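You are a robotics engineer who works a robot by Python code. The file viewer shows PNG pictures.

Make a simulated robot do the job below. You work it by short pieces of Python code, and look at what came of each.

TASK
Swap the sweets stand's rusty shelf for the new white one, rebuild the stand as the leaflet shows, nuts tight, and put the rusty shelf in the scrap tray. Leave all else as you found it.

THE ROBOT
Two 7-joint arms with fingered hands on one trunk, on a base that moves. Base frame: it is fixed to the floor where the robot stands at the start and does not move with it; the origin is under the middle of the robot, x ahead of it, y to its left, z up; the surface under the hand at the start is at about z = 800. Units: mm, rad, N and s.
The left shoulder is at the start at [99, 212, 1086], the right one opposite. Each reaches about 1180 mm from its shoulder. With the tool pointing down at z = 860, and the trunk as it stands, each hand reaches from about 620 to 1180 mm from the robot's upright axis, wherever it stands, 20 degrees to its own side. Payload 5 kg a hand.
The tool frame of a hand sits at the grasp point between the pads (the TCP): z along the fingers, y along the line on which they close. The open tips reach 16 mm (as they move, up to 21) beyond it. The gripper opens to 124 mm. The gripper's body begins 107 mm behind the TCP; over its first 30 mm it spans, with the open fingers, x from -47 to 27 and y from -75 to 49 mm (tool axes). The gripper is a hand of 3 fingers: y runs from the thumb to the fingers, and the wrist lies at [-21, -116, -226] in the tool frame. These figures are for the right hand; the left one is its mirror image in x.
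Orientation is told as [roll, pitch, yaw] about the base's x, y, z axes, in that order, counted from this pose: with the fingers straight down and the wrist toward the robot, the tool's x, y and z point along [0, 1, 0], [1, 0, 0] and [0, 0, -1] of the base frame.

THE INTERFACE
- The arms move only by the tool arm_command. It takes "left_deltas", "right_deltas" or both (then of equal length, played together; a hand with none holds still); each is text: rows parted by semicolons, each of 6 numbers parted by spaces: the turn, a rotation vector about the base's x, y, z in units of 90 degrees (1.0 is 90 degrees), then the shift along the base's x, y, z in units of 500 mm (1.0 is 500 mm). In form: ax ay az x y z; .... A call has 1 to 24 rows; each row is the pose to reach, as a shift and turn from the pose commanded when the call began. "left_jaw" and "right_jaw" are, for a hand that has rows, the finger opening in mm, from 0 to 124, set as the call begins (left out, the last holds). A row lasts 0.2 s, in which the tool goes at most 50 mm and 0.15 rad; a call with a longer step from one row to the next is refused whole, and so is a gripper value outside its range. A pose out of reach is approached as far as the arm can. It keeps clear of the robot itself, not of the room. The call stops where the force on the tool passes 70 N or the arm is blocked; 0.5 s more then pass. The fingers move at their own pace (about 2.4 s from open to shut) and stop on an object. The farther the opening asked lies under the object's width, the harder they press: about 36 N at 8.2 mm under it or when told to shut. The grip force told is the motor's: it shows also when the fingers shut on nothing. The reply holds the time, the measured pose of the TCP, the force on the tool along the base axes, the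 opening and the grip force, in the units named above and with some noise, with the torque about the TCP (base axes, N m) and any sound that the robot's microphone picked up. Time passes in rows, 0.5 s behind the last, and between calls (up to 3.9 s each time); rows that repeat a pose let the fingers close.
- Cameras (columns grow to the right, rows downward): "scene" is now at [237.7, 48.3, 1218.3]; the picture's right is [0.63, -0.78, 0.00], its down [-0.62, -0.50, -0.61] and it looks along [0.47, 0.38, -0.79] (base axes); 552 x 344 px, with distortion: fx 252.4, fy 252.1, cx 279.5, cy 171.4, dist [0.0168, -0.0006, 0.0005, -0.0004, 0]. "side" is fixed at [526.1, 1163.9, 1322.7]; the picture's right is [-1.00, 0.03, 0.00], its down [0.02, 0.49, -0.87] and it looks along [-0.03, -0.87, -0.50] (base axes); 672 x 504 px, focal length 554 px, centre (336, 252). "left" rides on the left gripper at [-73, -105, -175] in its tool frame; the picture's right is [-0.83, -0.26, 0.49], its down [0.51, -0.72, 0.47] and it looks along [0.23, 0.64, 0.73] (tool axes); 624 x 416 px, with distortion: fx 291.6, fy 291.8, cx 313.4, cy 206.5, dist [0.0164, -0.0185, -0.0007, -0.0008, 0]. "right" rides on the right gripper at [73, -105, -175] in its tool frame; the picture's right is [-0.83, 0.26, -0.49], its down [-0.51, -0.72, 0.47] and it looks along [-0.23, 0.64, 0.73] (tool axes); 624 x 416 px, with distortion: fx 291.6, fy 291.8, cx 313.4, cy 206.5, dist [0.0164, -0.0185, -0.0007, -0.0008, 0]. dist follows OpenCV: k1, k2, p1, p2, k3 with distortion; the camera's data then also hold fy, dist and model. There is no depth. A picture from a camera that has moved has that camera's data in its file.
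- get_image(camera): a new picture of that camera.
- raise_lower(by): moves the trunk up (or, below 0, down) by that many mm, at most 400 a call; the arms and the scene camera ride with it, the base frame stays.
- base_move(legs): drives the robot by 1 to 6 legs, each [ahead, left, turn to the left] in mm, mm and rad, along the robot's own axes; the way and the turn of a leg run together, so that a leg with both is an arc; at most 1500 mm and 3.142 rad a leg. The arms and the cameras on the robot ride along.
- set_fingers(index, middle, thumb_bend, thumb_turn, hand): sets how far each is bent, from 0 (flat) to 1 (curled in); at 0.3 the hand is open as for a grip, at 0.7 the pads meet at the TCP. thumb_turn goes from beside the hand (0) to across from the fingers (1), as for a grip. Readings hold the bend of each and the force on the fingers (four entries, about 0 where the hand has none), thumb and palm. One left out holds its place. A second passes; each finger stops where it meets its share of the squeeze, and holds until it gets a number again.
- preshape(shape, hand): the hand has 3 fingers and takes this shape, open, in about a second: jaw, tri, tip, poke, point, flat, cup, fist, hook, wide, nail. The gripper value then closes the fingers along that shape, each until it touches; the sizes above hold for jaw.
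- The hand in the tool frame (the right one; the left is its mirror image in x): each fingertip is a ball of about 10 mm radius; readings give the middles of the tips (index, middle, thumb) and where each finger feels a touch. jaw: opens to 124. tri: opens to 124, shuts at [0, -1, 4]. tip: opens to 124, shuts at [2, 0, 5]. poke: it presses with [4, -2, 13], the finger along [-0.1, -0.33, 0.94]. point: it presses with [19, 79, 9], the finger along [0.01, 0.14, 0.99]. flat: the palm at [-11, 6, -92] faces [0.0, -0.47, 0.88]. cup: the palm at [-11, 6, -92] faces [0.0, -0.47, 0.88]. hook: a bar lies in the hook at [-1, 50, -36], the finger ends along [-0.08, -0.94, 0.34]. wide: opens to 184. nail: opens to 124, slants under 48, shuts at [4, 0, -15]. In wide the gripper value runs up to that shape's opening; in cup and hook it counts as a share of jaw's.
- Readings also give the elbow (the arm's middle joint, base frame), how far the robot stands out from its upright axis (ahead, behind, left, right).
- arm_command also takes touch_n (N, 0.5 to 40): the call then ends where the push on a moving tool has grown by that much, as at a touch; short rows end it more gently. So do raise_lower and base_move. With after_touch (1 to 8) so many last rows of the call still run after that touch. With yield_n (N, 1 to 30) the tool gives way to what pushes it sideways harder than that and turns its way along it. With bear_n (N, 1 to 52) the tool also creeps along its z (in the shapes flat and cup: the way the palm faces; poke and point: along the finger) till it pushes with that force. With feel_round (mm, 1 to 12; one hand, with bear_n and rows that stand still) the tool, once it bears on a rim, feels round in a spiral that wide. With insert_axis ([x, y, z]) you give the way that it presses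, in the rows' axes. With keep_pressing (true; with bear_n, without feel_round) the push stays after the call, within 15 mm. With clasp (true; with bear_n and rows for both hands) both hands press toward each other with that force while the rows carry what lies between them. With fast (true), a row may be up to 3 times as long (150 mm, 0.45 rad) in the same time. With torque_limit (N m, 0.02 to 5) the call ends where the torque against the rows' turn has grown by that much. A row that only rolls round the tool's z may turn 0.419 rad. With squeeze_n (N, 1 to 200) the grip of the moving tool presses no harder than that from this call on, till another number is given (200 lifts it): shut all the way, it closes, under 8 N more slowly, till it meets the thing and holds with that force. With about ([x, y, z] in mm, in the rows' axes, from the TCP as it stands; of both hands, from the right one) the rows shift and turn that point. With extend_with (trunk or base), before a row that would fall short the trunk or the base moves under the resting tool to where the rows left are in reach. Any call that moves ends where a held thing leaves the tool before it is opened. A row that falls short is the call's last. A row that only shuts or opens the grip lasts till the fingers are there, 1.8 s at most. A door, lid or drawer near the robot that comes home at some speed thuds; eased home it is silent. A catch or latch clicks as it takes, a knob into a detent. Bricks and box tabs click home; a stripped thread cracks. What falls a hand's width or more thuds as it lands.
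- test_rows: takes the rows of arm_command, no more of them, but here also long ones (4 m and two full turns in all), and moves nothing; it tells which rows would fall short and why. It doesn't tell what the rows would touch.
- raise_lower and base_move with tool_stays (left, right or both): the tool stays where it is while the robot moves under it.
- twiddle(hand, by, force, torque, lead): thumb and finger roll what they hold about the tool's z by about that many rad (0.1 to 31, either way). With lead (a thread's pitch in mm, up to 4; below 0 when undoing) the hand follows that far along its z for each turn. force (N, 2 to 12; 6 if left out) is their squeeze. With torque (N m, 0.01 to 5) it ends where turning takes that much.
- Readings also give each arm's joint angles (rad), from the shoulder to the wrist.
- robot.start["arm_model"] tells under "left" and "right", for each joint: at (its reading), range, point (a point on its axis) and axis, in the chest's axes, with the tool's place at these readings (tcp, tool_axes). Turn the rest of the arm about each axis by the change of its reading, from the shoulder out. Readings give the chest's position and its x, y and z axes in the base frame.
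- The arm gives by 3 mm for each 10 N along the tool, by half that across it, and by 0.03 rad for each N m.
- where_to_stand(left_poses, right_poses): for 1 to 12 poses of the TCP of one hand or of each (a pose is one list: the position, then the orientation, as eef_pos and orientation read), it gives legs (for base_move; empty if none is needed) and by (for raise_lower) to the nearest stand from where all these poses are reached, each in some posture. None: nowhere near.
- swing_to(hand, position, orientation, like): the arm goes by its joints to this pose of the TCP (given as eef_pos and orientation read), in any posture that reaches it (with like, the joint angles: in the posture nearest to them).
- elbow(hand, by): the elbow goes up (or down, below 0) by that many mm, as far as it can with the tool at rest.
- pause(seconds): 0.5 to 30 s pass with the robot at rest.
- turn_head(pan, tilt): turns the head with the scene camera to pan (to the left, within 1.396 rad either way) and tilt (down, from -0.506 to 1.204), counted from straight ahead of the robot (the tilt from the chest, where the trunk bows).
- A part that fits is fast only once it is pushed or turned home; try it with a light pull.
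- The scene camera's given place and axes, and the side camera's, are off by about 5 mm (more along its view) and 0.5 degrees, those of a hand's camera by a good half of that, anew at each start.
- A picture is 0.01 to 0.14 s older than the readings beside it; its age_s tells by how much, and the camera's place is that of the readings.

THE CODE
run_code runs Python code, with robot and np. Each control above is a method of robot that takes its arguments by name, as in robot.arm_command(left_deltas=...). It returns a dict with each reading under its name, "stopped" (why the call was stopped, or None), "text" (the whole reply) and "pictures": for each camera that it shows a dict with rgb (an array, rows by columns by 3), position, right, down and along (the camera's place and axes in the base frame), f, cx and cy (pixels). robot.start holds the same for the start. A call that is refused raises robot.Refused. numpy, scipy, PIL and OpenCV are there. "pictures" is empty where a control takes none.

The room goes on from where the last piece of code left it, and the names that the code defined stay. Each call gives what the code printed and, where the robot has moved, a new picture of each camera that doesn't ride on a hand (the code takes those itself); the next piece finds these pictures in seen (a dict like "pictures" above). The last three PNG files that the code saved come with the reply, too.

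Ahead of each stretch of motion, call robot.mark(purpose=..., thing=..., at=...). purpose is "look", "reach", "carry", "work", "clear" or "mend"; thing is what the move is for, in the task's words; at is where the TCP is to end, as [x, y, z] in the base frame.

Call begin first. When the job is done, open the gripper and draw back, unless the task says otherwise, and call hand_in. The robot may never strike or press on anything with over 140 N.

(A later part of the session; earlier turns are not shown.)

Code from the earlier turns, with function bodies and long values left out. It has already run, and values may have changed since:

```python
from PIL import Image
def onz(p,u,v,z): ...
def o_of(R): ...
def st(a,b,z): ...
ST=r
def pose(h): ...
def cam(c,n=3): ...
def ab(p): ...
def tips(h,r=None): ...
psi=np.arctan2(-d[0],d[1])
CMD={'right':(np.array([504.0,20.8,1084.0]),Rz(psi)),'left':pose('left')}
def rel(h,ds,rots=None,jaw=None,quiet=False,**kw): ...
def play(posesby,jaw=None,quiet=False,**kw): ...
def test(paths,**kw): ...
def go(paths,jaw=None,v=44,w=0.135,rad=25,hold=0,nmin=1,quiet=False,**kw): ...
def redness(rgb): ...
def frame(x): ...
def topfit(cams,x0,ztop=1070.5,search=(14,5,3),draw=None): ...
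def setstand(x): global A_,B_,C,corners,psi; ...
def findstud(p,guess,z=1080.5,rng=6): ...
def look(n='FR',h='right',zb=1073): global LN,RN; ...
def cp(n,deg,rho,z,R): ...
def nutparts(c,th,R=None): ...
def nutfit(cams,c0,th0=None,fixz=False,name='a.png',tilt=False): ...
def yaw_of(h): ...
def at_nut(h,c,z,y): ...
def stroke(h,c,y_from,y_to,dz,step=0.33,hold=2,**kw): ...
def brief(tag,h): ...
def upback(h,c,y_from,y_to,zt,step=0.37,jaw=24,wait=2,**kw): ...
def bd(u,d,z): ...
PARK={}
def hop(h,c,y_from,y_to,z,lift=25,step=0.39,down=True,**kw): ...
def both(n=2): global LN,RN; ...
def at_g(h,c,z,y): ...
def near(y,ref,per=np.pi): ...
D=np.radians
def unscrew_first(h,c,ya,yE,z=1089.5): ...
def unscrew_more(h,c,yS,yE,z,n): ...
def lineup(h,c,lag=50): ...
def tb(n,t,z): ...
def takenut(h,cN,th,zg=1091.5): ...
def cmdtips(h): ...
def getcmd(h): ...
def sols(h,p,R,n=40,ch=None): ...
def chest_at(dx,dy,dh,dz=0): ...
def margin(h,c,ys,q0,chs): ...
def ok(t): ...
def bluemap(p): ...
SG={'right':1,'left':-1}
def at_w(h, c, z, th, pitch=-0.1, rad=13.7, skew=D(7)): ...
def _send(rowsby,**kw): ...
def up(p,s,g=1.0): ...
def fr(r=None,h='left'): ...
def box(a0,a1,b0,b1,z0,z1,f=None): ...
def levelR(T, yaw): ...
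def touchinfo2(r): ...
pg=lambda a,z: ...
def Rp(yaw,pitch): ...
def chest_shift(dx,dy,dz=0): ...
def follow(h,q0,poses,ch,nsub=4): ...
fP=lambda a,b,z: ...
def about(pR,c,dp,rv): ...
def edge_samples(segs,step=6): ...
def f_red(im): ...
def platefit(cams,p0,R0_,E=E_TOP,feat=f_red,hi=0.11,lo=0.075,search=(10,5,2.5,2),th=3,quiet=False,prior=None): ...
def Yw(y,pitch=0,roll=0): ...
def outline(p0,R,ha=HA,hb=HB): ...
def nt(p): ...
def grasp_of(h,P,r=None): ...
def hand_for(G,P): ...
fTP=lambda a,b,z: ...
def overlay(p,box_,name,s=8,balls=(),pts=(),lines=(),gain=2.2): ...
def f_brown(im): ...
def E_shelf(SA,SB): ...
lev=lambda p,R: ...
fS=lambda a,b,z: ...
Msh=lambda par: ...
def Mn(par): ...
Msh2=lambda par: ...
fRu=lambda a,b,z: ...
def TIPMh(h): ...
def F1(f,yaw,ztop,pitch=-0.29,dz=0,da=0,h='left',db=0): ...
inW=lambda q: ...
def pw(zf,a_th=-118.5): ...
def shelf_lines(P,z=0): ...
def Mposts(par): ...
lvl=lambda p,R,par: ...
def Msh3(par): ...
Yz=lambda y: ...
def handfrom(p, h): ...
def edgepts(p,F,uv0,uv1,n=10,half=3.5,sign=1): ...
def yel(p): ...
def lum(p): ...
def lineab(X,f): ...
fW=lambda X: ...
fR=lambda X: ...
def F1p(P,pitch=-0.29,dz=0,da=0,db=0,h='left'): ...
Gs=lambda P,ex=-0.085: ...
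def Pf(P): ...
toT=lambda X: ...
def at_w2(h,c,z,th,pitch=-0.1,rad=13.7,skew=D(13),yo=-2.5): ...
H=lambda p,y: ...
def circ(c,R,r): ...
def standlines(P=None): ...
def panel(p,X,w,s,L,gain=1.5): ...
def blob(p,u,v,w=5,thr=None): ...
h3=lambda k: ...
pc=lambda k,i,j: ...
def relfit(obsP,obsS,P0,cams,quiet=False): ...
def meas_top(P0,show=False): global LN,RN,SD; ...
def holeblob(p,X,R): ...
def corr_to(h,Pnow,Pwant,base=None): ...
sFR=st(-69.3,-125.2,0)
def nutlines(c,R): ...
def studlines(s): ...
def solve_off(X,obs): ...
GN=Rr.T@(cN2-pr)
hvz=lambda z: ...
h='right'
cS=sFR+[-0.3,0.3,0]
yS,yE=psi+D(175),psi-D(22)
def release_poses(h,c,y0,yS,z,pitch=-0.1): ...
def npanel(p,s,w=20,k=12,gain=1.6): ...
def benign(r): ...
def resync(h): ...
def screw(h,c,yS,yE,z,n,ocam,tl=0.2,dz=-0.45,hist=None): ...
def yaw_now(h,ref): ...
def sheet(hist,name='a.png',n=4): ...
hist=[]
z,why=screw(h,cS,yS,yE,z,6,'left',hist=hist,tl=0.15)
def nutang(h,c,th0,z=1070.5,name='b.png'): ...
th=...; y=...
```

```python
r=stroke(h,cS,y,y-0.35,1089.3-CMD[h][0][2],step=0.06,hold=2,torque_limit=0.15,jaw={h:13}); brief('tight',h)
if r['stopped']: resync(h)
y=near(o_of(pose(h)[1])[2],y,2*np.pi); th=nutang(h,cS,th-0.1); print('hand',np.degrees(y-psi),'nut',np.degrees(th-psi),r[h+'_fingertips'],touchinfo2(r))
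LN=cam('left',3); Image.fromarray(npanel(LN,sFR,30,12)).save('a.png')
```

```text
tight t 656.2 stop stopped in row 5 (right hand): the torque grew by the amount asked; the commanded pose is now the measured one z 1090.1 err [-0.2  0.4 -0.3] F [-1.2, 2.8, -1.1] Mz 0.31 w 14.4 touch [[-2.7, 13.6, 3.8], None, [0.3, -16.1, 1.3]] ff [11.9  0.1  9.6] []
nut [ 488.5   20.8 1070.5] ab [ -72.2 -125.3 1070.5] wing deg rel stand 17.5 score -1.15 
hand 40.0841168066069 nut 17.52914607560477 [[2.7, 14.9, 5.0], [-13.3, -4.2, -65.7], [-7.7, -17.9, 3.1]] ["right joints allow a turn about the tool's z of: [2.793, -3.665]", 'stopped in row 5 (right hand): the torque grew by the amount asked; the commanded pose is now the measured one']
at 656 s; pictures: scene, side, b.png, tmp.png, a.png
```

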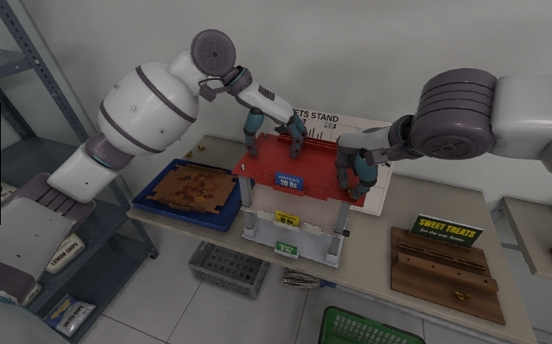

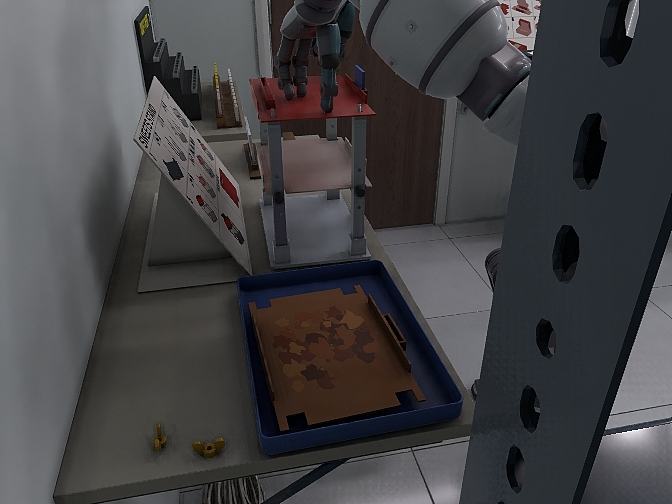

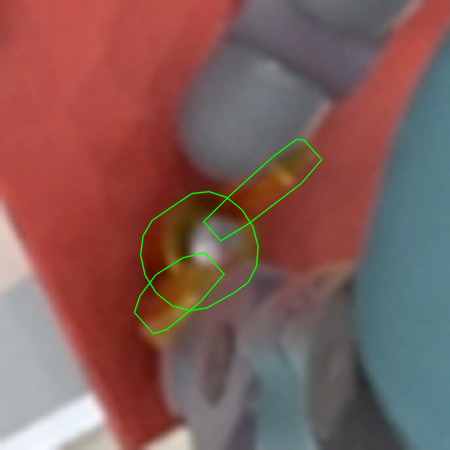

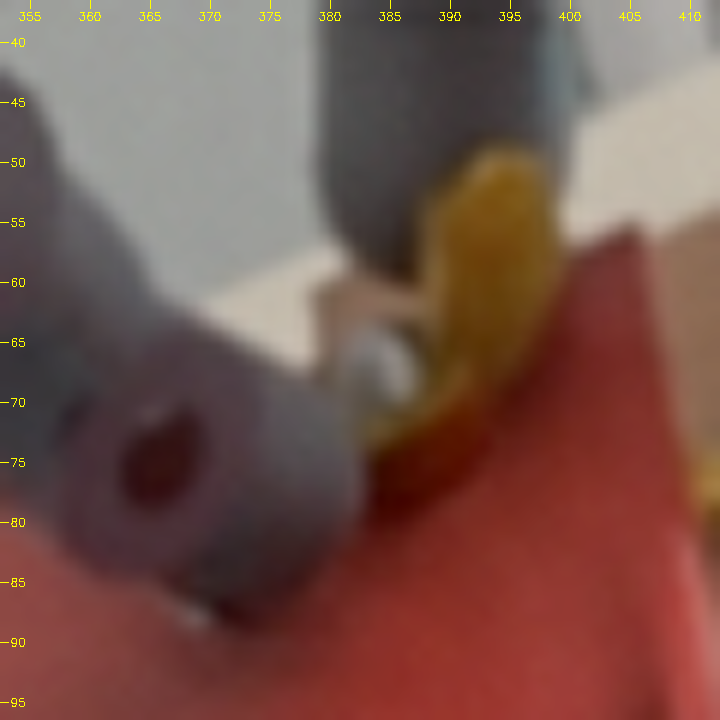

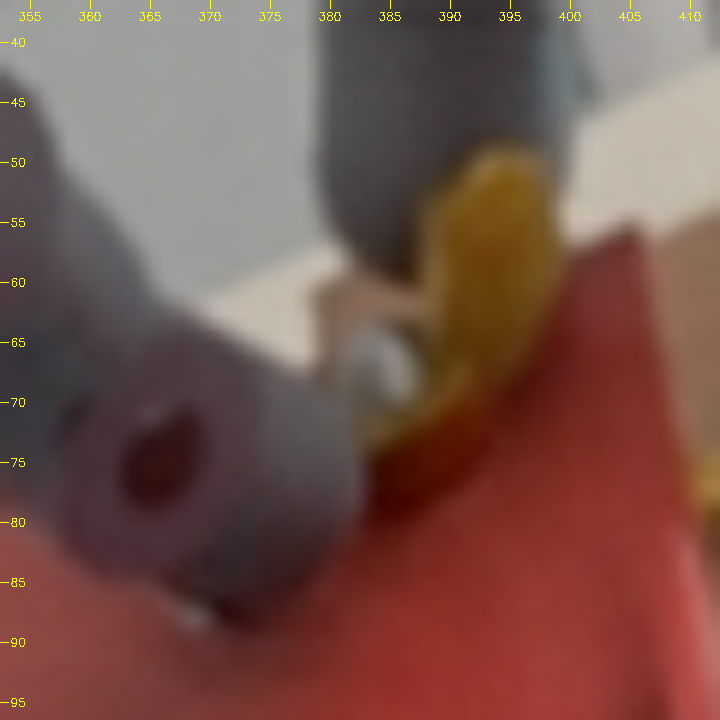

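```python
def leave(h,c,jaw=28):
    y=yaw_now(h,psi+SG[h]*1.3); z0=CMD[h][0][2]
    return [at_nut(h,c,z0+.5,y+.12),at_nut(h,c,z0+3,y+.22),at_nut(h,c,z0+12,y+.25),at_nut(h,c,z0+28,y+.2)]
cBR,thBR=PARK['BR'][0]+[3.0,2.5,0],PARK['BR'][1]
pn,Rn=at_w2(h,cBR,807.3+19.2,thBR,yo=0.5)
robot.mark(purpose='clear',thing='front right wing nut',at=list(at_nut(h,cS,1118,y)[0].round(1)))
r=play({h:leave(h,cS)},jaw={h:27},quiet=True); brief('off',h)
LN=cam('left',3); Image.fromarray(npanel(LN,sFR,30,12)).save('a.png')
P={h:[(st(-66,-215,1115),Rp(psi+.55,-.03)),(pn+[-10,20,150],Rn),(pn+[-3,0,60],Rn),(pn+[-2,0,26],Rn)]}
if ok(test(P)):
    robot.mark(purpose='reach',thing='second wing nut',at=list(pn.round(1)))
    r=go(P,hold=1,jaw={h:20}); RN=cam('right',4)
    cBR,thBR=nutfit([RN],cBR,thBR,fixz=True,name='c.png'); overlay(RN,(230,200,380,350),'b.png',6,tips('right'))
    print(nutfit([LN],np.r_[sFR[:2],1070.5],psi+D(18),fixz=True,name=None))
```

```text
off t 657.5 stop None z 1119.1 err [ 2.7 -0.4  1.2] F [1.0, 0.2, -0.4] Mz -0.01 w 29.5 touch None ff [0.1 0.  0. ] []
['every row is in reach']
t 660.7 stopped: None
right pos [548.7, -304.1, 852.5] ori [0.002, -0.096, 0.04] err [1.4 3.4 0. ] [ 0.002  0.004 -0.008] F [-0.2, 0.3, -0.5] M [-0.01, 0.01, -0.01] w 19.6 gf 0.2 q [1.92, 1.108, -2.11, 2.161, 0.368, -0.958, 1.602]
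nut [ 542.8 -293.6  807.3] ab [ -65.2 -444.3  807.3] wing deg rel stand 92.7 score -3.37 
nut [ 491.2   19.4 1070.5] ab [ -69.7 -127.  1070.5] wing deg rel stand 27.7 score -4.51 
(array([ 491.158087  ,   19.42205461, 1070.5       ]), np.float64(0.6336231018025871))
at 661 s; pictures: scene, side, a.png, c.png, b.png
```

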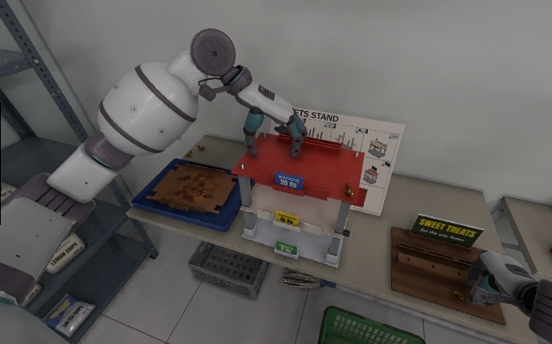

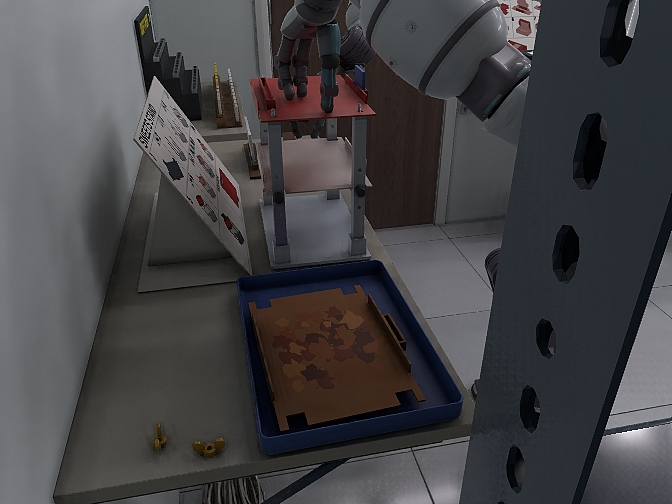

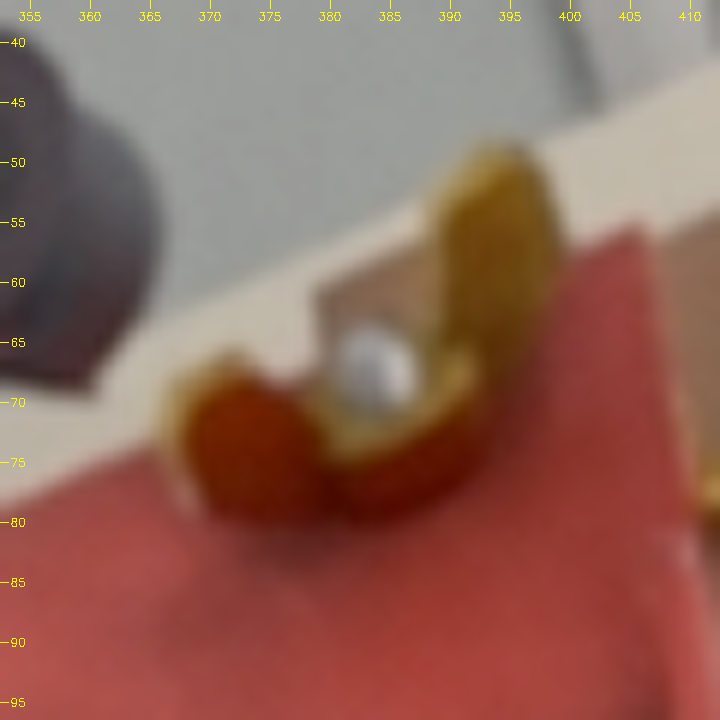

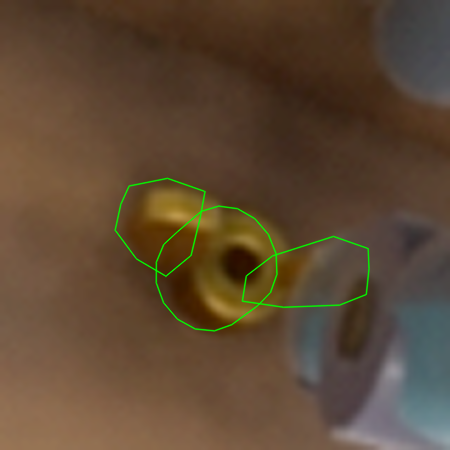

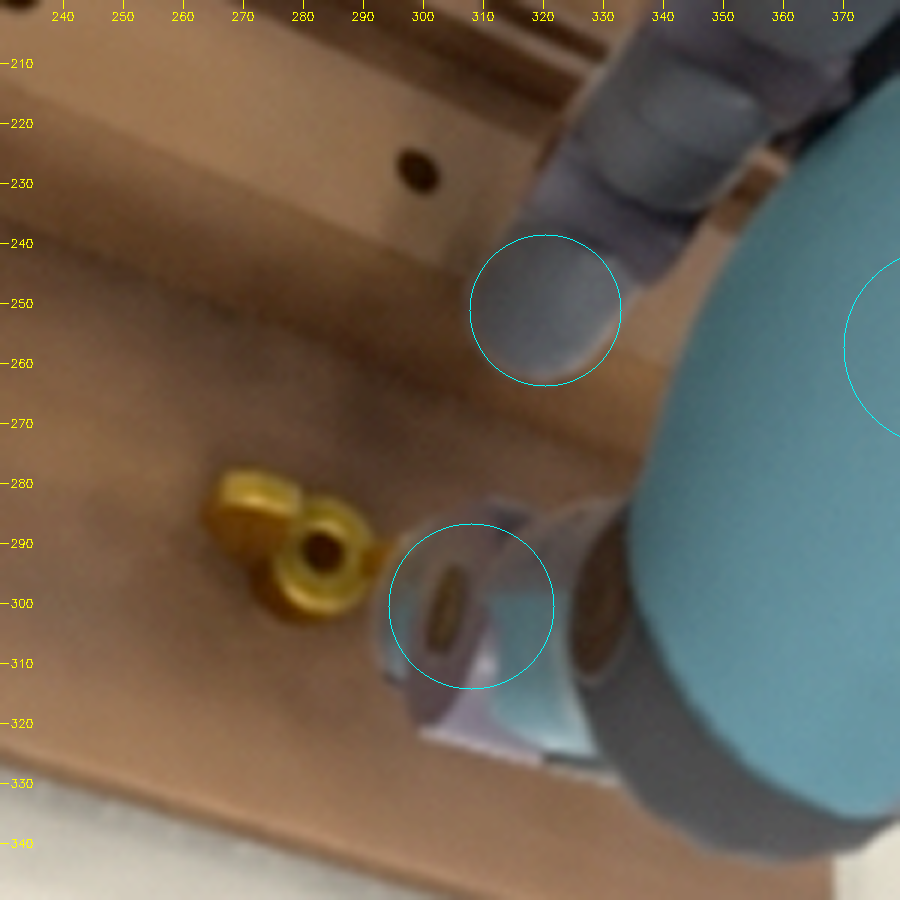

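```python
Xh=onz(RN,283.2,291.6,815.3); Xw=onz(RN,272.3,281,826.3); print(Xh,np.degrees(np.arctan2(*(Xw-Xh)[1::-1])),np.linalg.norm((Xw-Xh)[:2]))
cBR=np.r_[Xh[:2],807.3]; thBR=D(103.5)
def pick(h,c,th,z0,yo=0.5):
    pn,Rn=at_w2(h,c,z0+19.2,th,yo=yo); p0,R0=CMD[h]; dz=p0[2]-pn[2]
    r=play({h:[(pn+[0,0,z],Rn) for z in (dz-3,16,10,5,2,0,0)]},jaw={h:10},touch_n=4,quiet=True); brief('down',h)
    if r['stopped']: resync(h); return False
    r=rel(h,[np.zeros(3)]*2,jaw=0,squeeze_n=12,quiet=True); fr(h=h)
    global GPICK; p,R=pose(h); GPICK=R.T@(np.r_[c[:2],z0]-p); print('nut in tool (before shift)',GPICK.round(1))
    p=cam(h,3); overlay(p,(250,220,370,340),'c.png',7,tips(h))
    return bool(r.get(h+'_touch'))
okk=pick(h,cBR,thBR,807.3)
sBR=st(69.3,-125.2,0)
Rn=Rp(yS,-0.1); hv=sBR+[0,0,1089]-Rn@GN
p0,R0=CMD[h]
P={h:[(p0+[-4,0,45],R0),(st(-40,-340,1010),Rp(psi+.9,-.1)),(st(30,-230,1130),Rp(psi+2.2,-.1)),(hv+[0,0,22],Rn),(hv,Rn)]}
t=test(P)
```

```text
[ 542.76111354 -295.44086315  815.3       ] 102.71186286422135 14.530406561280884
down t 662.8 stop None z 826.4 err [ 1.8  0.9 -0.1] F [-1.6, 1.1, 0.5] Mz 0.04 w 12.2 touch [[5.4, 33.3, -6.2], None, None] ff [1.6 0.  0.1] []
t 663.6 tip pos [547.8, -310.0, 826.2] bend [0.71, 0.97, 0.68, 1.0] tips [[5.0, 8.1, 3.4], [-11.8, -5.1, -65.1], [1.0, -8.4, 1.7]] ff [1.3, 0.0, 0.0, 0.0, 1.2, 0.0] w 9.8 gf 7.5 F [-1.3, 0.25, -0.08] M [-0.01, 0.04, 0.02] stopped stopped in row 1 (right hand): the held thing left the tool; the commanded pose is now the measured one
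right_touch [[2.3, 2.8, 1.5], None, [1.5, -1.0, 1.4]]
nut in tool (before shift) [14.5 -6.9 18.4]
['right hand would fall short: row 14 (row 14: joint 3, 7 at its end (1 is at the shoulder); short by 4.0 mm and 0.82 rad; another posture of the arm reaches the last pose; with extend_with the robot looks for a place from which the rows are in reach)']
at 664 s; pictures: scene, side, c.png
```

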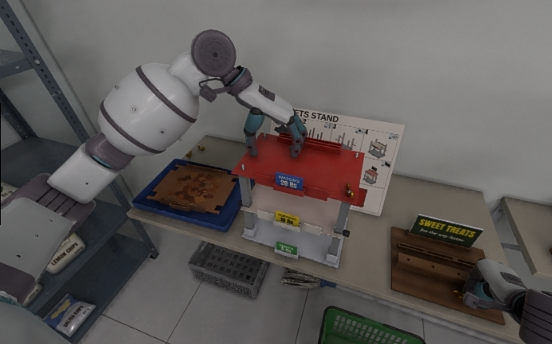

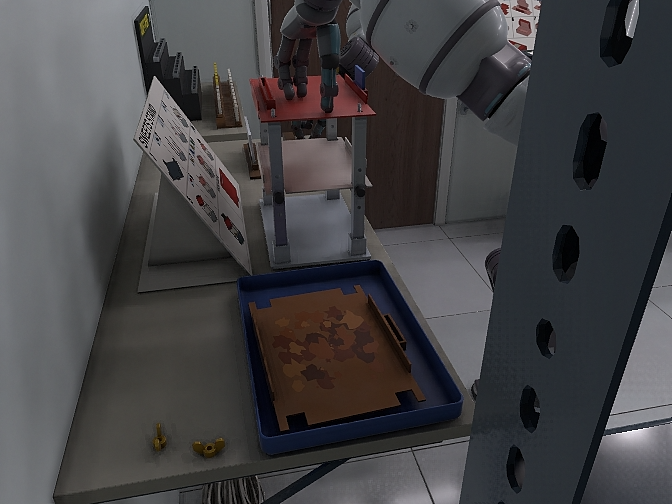

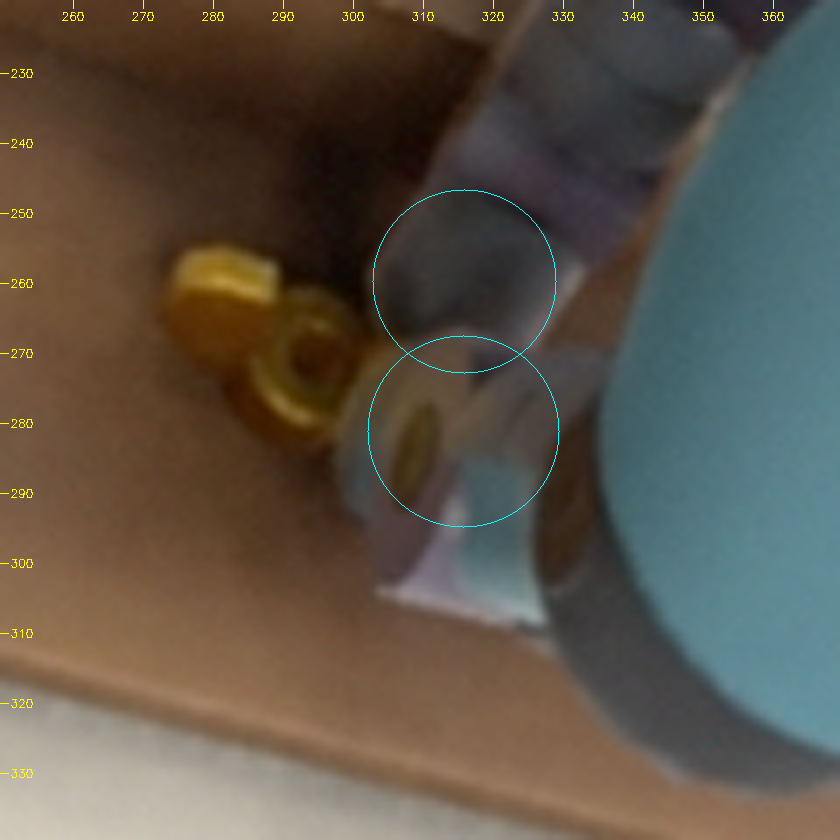

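```python
resync(h)
r=rel(h,[np.zeros(3)]*2,jaw=0,squeeze_n=12,quiet=True); fr(h=h)
RN=cam(h,3); overlay(RN,(250,220,370,340),'c.png',7,tips(h))
p0,R0=CMD[h]; print(ST['right_joint angles'])
for yP in (175,160,130):
    Rn=Rp(psi+D(yP),-0.1); hv=sBR+[0,0,1089]-Rn@GN
    for mid in ((.2,.8),(.5,1.5)):
        P={h:[(p0+[-4,0,45],R0),(st(-40,-330,1020),Rp(psi+mid[0],-.1)),(st(35,-190,1130),Rp(psi+mid[1],-.1)),(hv+[0,0,22],Rn),(hv,Rn)]}
        print(yP,mid,end=' '); t=test(P)
```

```text
t 665.2 tip pos [545.8, -309.6, 825.9] bend [0.71, 1.0, 0.72, 1.0] tips [[4.1, 6.9, 3.5], [-12.7, -2.8, -71.1], [1.2, -6.5, 1.5]] ff [5.3, 0.0, 0.0, 0.1, 5.4, 0.1] w 4.6 gf 12.0 F [0.01, -0.09, 0.09] M [0.01, 0.01, 0.02] stopped None
right_touch [[2.3, 2.7, 2.1], None, [2.0, -0.5, 3.3]]
[1.864, 1.093, -2.115, 2.135, 0.307, -0.972, 1.674]
175 (0.2, 0.8) ['right hand would fall short: row 15 (row 15: joint 3, 7 at its end (1 is at the shoulder); short by 4.0 mm and 0.82 rad; another posture of the arm reaches the last pose; with extend_with the robot looks for a place from which the rows are in reach)']
175 (0.5, 1.5) ['right hand would fall short: row 14 (row 14: joint 3, 7 at its end (1 is at the shoulder); short by 3.0 mm and 0.82 rad; another posture of the arm reaches the last pose; with extend_with the robot looks for a place from which the rows are in reach)']
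160 (0.2, 0.8) ['every row is in reach']
160 (0.5, 1.5) ['every row is in reach']
130 (0.2, 0.8) ['every row is in reach']
130 (0.5, 1.5) ['every row is in reach']
at 665 s; pictures: scene, side, c.png
```

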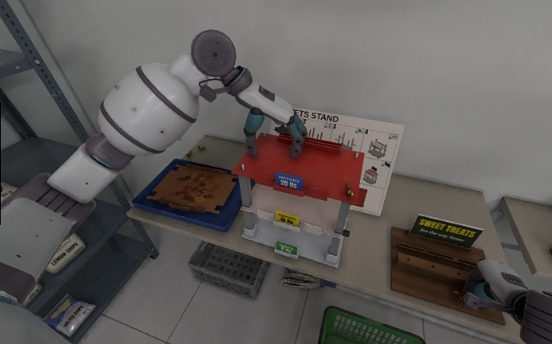

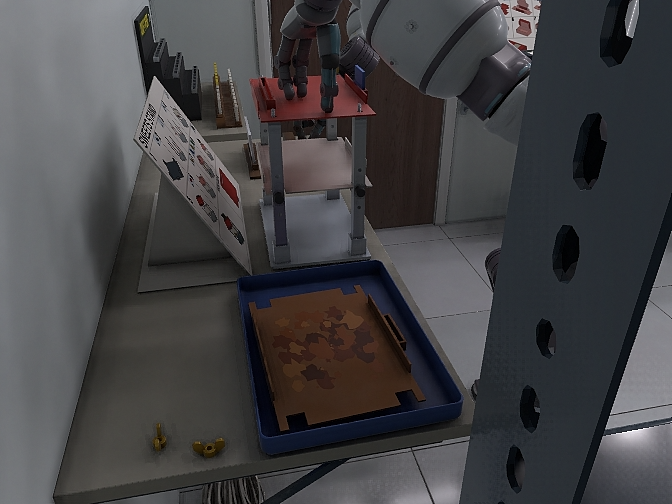

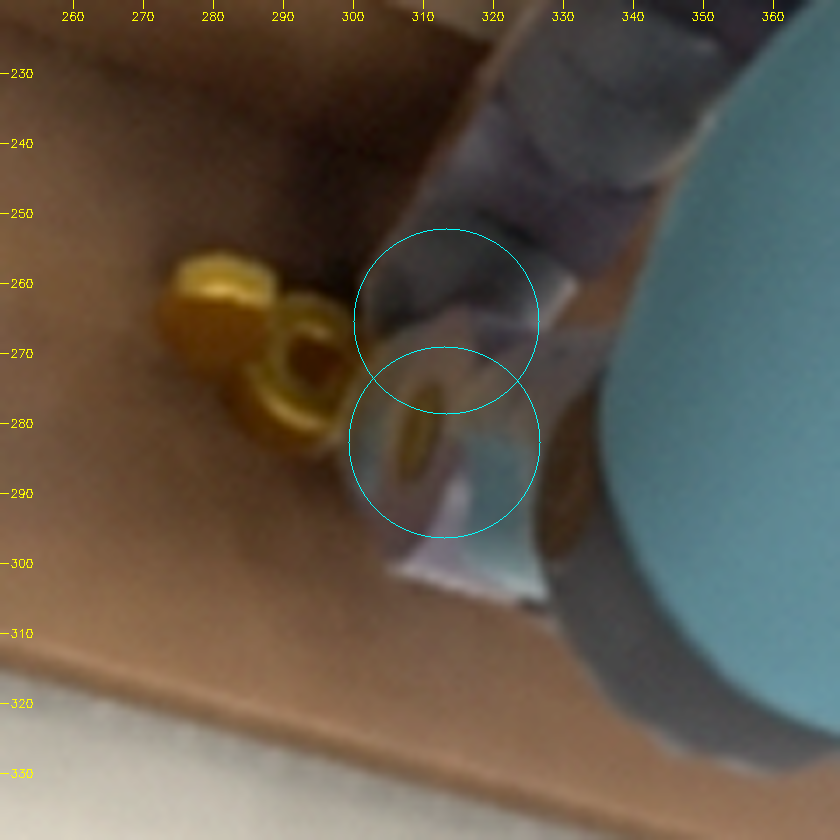

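```python
yP=psi+D(160); Rn=Rp(yP,-0.1)
pr,Rr=pose(h); Xh=onz(RN,294.3,270.8,815.3); GN2=Rr.T@(np.r_[Xh[:2],807.3]-pr); print(GN2.round(1),GN.round(1))
Xw=onz(RN,282,259.5,826.3); thN=np.arctan2(*(Xw-Xh)[1::-1])-o_of(Rr)[2]; print(np.degrees(thN))
GN2=np.array([15.0,-3.3,18.5]); hv=sBR+[0,0,1089]-Rn@GN2
robot.mark(purpose='carry',thing='second wing nut',at=list((hv-[0,0,14.7]).round(1)))
r=play({h:[(p0+[-z*.15,0,z],R0) for z in (2,7,16,28)]},quiet=True); fr(h=h)
RN=cam(h,3); overlay(RN,(250,220,370,340),'c.png',7,tips(h))
P={h:[(p0+[-6,0,70],R0),(st(-40,-330,1020),Rp(psi+.6,-.1)),(st(35,-200,1130),Rp(psi+1.9,-.1)),(hv+[0,0,22],Rn),(hv,Rn)]}
if r.get(h+'_touch') and not r['stopped'] and ok(test(P)):
    r=go(P,hold=2,rad=20); fr(h=h)
    both(5); SC=cam('scene',5)
    pr,Rr=pose('right'); cN=pr+Rr@GN2; print(ab(cN)-[69.3,-125.2,0]); RNut=Yz(yP+thN)
    L=nutlines(cN,RNut)+studlines(sBR)
    ims=[panel(LN,sBR+[0,0,1085],20,15,L),panel(RN,sBR+[0,0,1088],25,12,L,1.9),panel(SC,sBR+[0,0,1085],12,25,L,1.9)]
    Image.fromarray(np.hstack(ims)).save('a.png')
```

```text
[14.1 -1.2 18.6] [14.  -3.7 18.7]
105.60600419083228
t 666.7 tip pos [543.0, -308.7, 852.3] bend [0.71, 1.0, 0.72, 1.0] tips [[4.1, 6.9, 3.5], [-12.7, -2.8, -71.1], [0.2, -6.6, 2.0]] ff [7.1, 0.0, 0.0, 0.0, 7.2, 0.0] w 1.9 gf 12.0 F [-0.5, 0.0, 0.3] M [0.0, 0.01, 0.0] stopped None
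right_touch [[2.9, 3.2, 2.8], None, [2.3, 0.5, 3.2]]
['every row is in reach']
t 672.7 stopped: None
right pos [628.1, 57.0, 1107.7] ori [-0.004, -0.098, 2.944] err [-1.8  0.1 -0. ] [ 0.004 -0.003  0.002] F [0.0, 0.1, -0.2] M [-0.01, -0.01, -0.01] w 2.2 gf 12.2 q [2.004, 0.082, -1.649, 0.895, 2.337, -1.895, -1.979]
t 672.7 tip pos [628.1, 57.0, 1107.7] bend [0.71, 1.0, 0.72, 1.0] tips [[4.1, 6.9, 3.5], [-12.7, -2.8, -71.1], [0.3, -5.9, 1.6]] ff [7.5, 0.1, 0.1, 0.0, 7.5, 0.0] w 2.2 gf 12.2 F [0.14, 0.05, -0.54] M [-0.01, -0.01, -0.01] stopped None
right_touch [[3.6, 3.1, 3.2], None, [2.1, -1.5, 2.8]]
[  -1.7    0.4 1088.9]
at 673 s; pictures: scene, side, c.png, tmp.png, a.png
```

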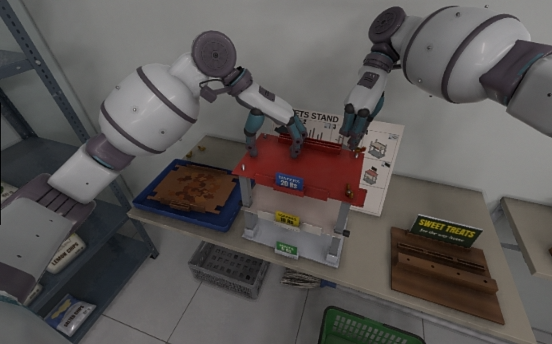

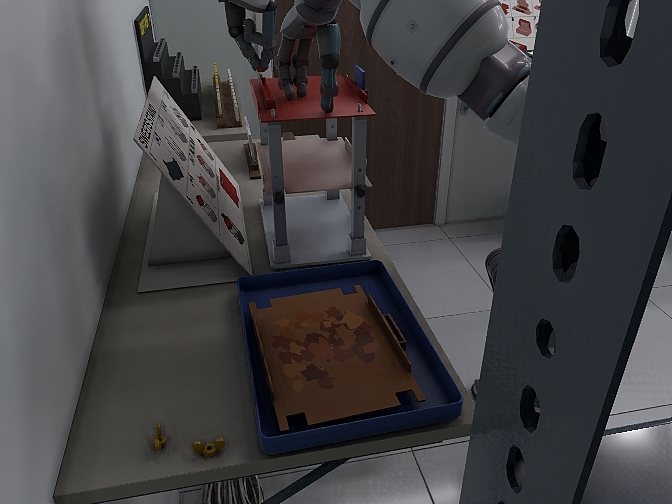

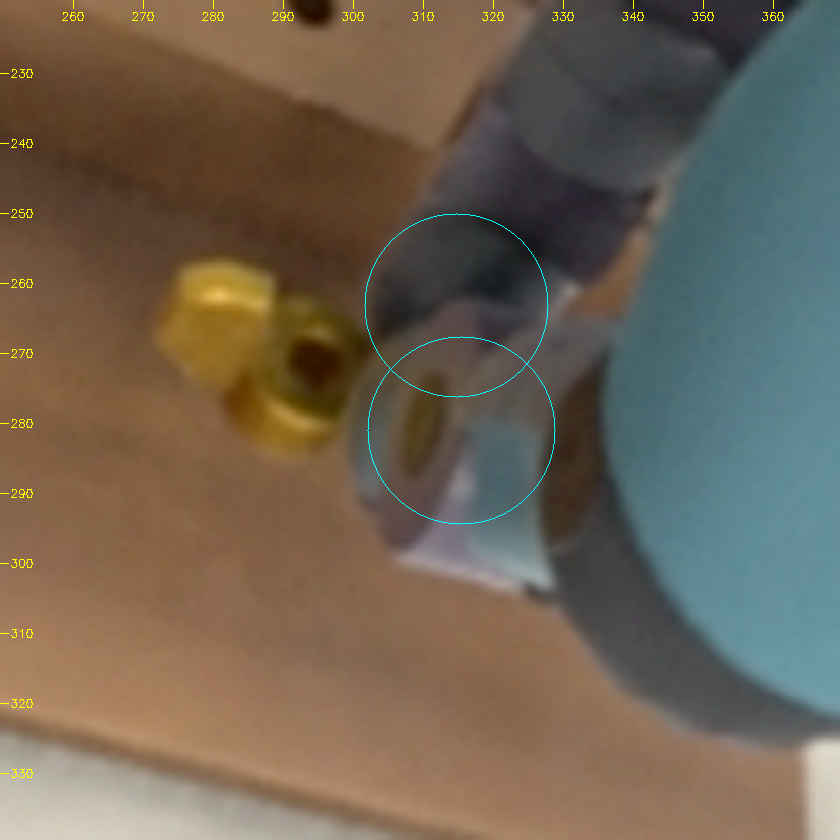

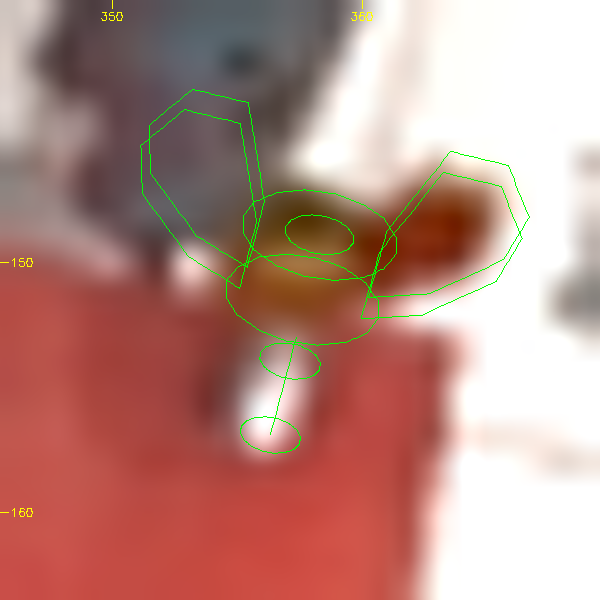

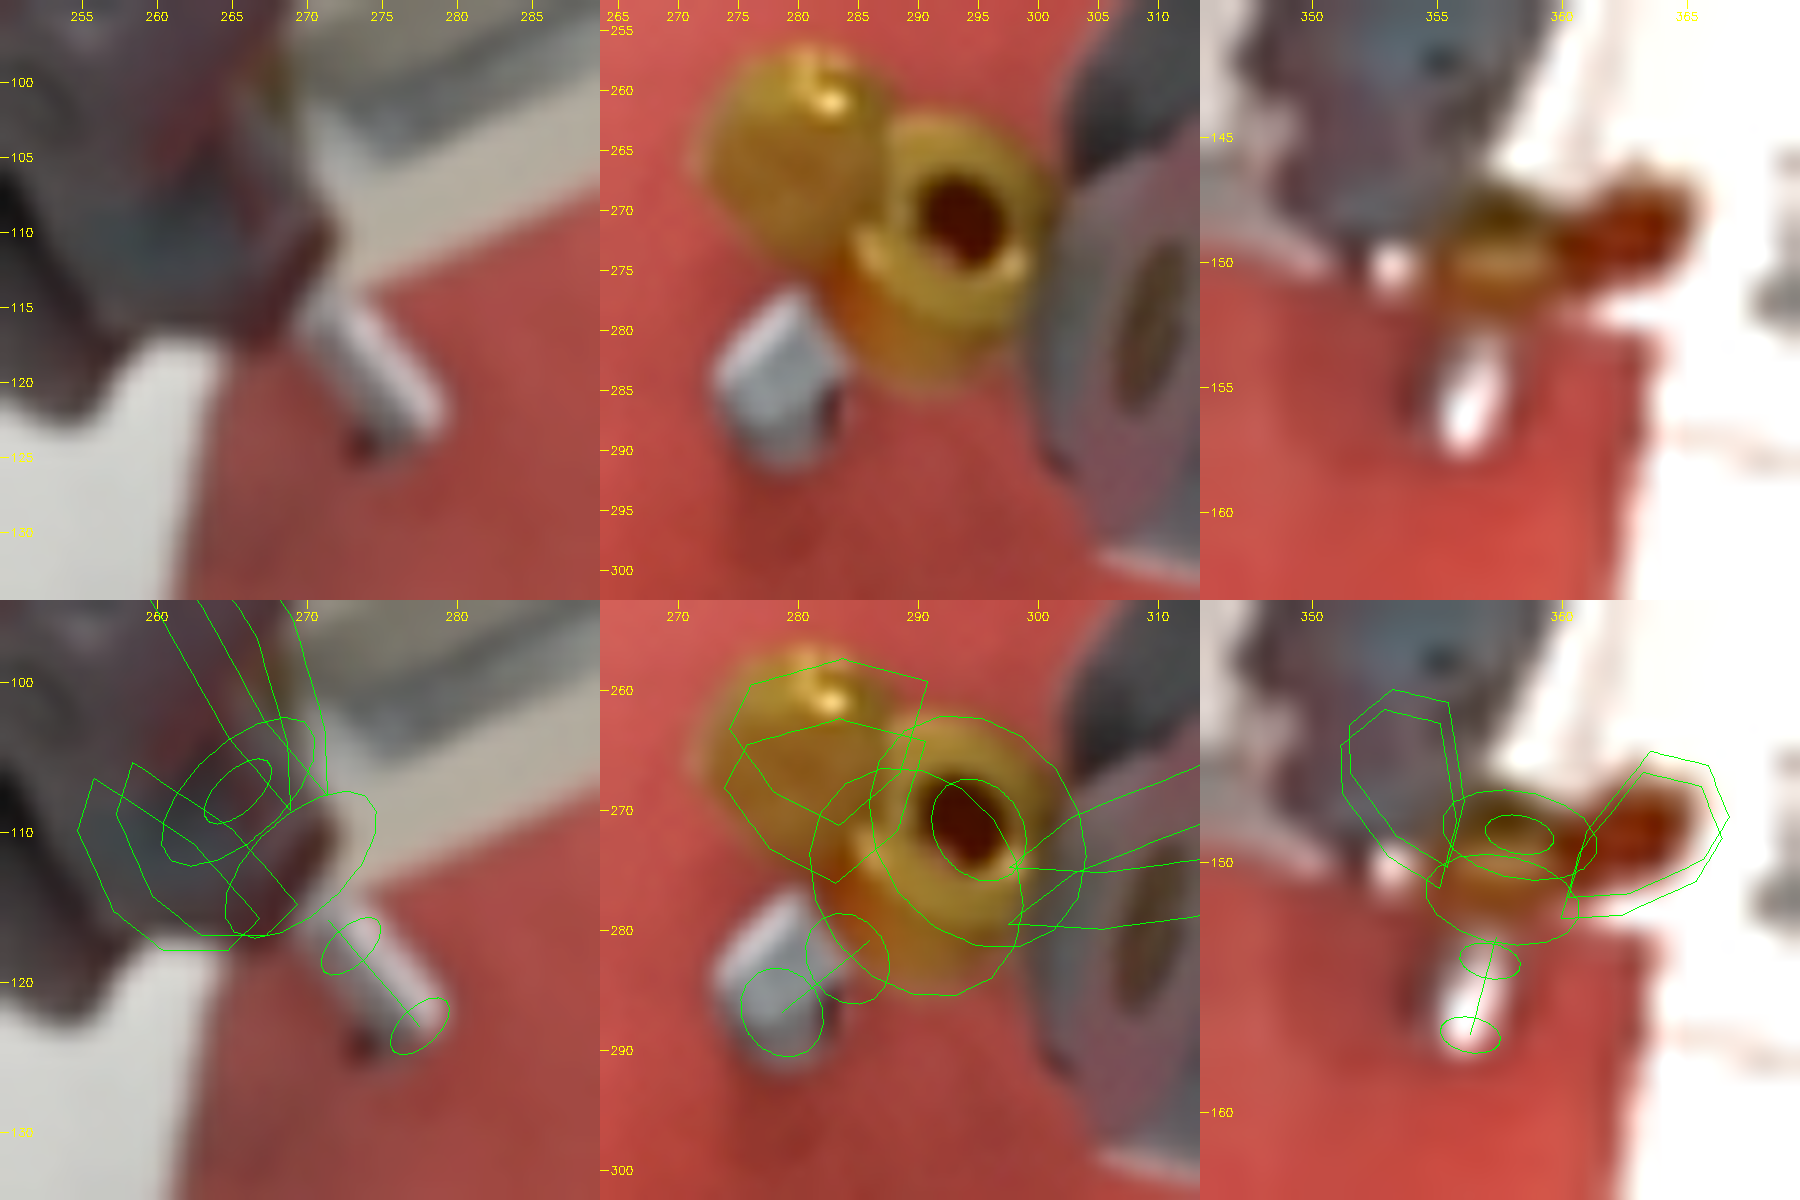

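```python
def setnut(h,s,cN,d):
    e=cN+d-s; print('nut vs stud',e.round(1)); p0,Rn=CMD[h]; c_=np.r_[-e[:2],0]; z0=e[2]
    zs=[z0-.5,min(z0-1.5,1086.5),1084,1081.5,1079,1076.5,1074.5,1073]
    r=play({h:[(p0+c_*f+[0,0,z-z0],Rn) for f,z in zip([.7]+[1]*7,zs)]},touch_n=2.5,quiet=True); brief('set',h)
    if r['stopped']: resync(h)
    print('went down to',round(z0+CMD[h][0][2]-p0[2],1))
    return z0+CMD[h][0][2]-p0[2]
d=solve_off(cN+[0,0,4],[(LN,(-1.1,0),1.0),(RN,(-0.2,0.6),.6),(SC,(-0.2,0),.4)])
zz=setnut(h,sBR,cN,d)
both(4); SC=cam('scene',4)
L=nutlines(np.r_[sBR[:2],1074.3],RNut)+studlines(sBR)
ims=[panel(LN,sBR+[0,0,1082],20,15,L),panel(RN,sBR+[0,0,1085],25,12,L,1.9),panel(SC,sBR+[0,0,1082],12,25,L,1.5)]
Image.fromarray(np.hstack(ims)).save('a.png')
```

```text
off [ 0.5  0.  -0. ] sd [0.5  0.46 0.64] res [ 0.8  0.2  0.3  0.1  0.6 -0.2]
nut vs stud [  -1.2    0.2 1088.9]
set t 674.5 stop stopped in row 6 (right hand): the force on the tool changed by as much as was asked; the commanded pose now lies on the row's line, as far along as the tool got z 1101.4 err [ 0.2 -0.1 -0. ] F [1.0, -0.4, -0.1] Mz -0.01 w 1.9 touch [[2.5, 3.6, 3.0], None, [2.5, -0.5, 3.1]] ff [7.2 0.  7.2] []
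went down to 1080.6
at 674 s; pictures: scene, side, tmp.png, a.png
```

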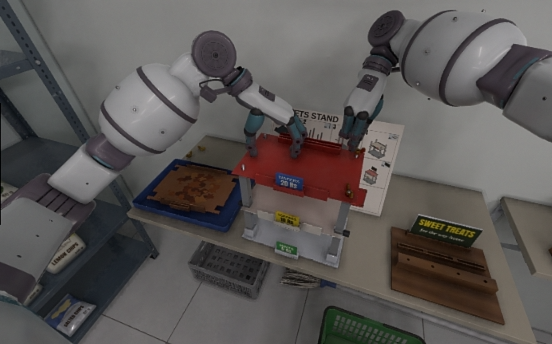

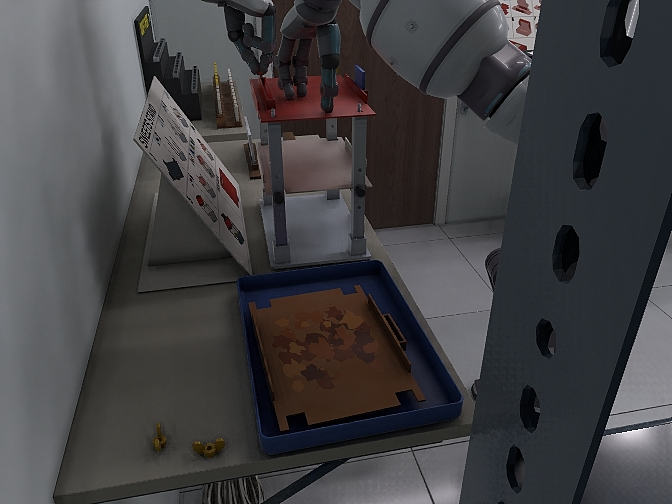

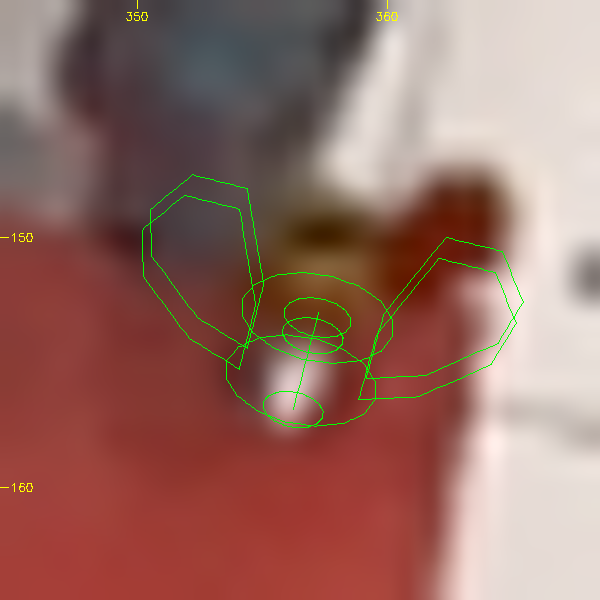

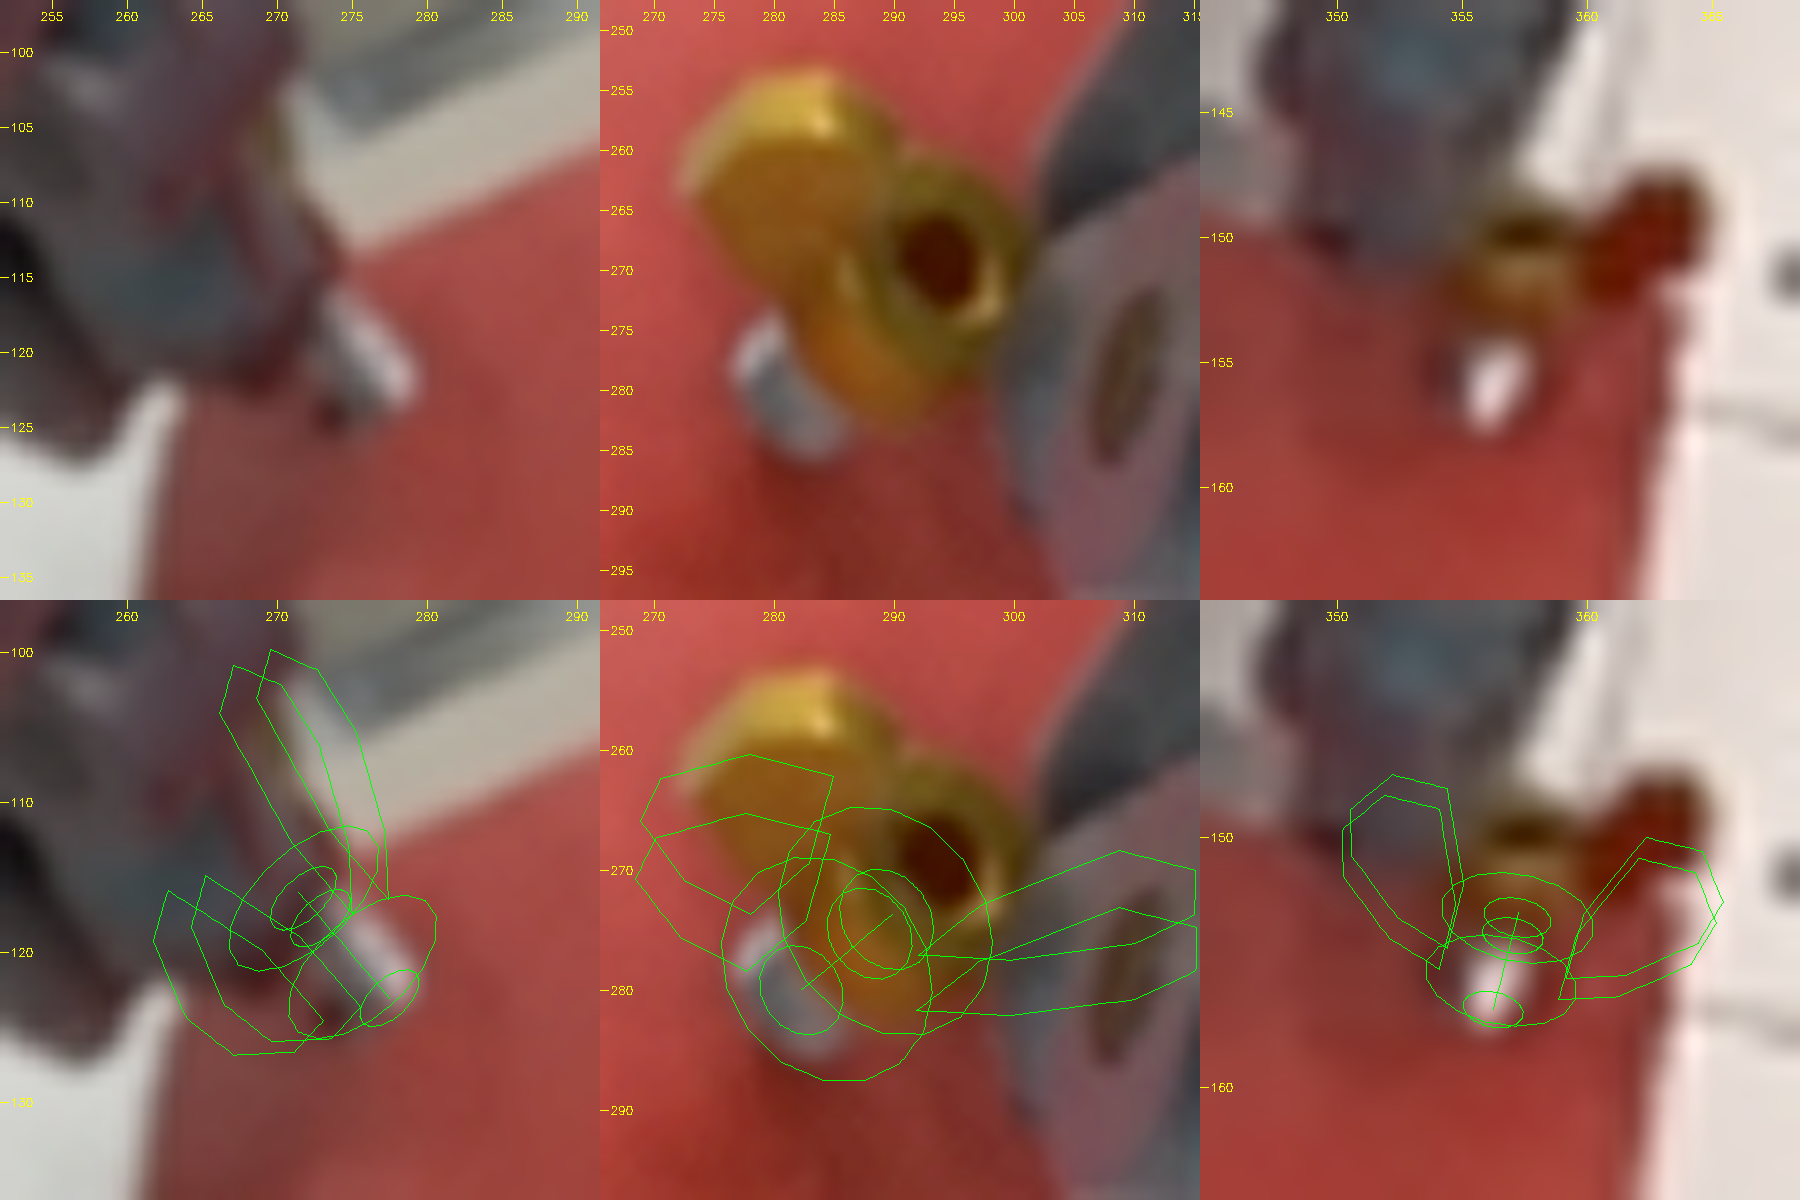

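```python
p0,Rn=CMD[h]; ux=Rn@np.array([.91,.4,0]); ux[2]=0; uy=np.array([-ux[1],ux[0],0])
ps=[(p0+ux*.7+rr*(np.cos(a)*ux+np.sin(a)*uy)+[0,0,z],Rn) for rr,a,z in ((.5,0,.5),(.9,1.5,0),(.9,3.1,-.7),(.9,4.7,-1.5),(.8,6.2,-2.4),(.5,7.8,-3.5),(0,0,-5),(0,0,-6.5),(0,0,-8))]
r=play({h:ps},touch_n=3,quiet=True); brief('set',h)
if r['stopped']: resync(h)
print(CMD[h][0]-p0)
both(4); SC=cam('scene',4)
ims=[panel(LN,sBR+[0,0,1082],20,15,L),panel(RN,sBR+[0,0,1085],25,12,L,1.9),panel(SC,sBR+[0,0,1082],12,25,L,1.2)]
Image.fromarray(np.hstack(ims)).save('a.png')
```

```text
set t 676.3 stop stopped in row 7 (right hand): the force on the tool changed by as much as was asked; the commanded pose now lies on the row's line, as far along as the tool got z 1100.3 err [-0.   0.2  0.6] F [-0.4, 1.5, 2.0] Mz -0.01 w 2.4 touch [[3.5, 2.7, 3.3], None, [2.2, -1.1, 3.6]] ff [8.5 0.1 8.3] []
[ 0.66666667 -1.66666667 -1.66666667]
at 676 s; pictures: scene, side, tmp.png, a.png
```

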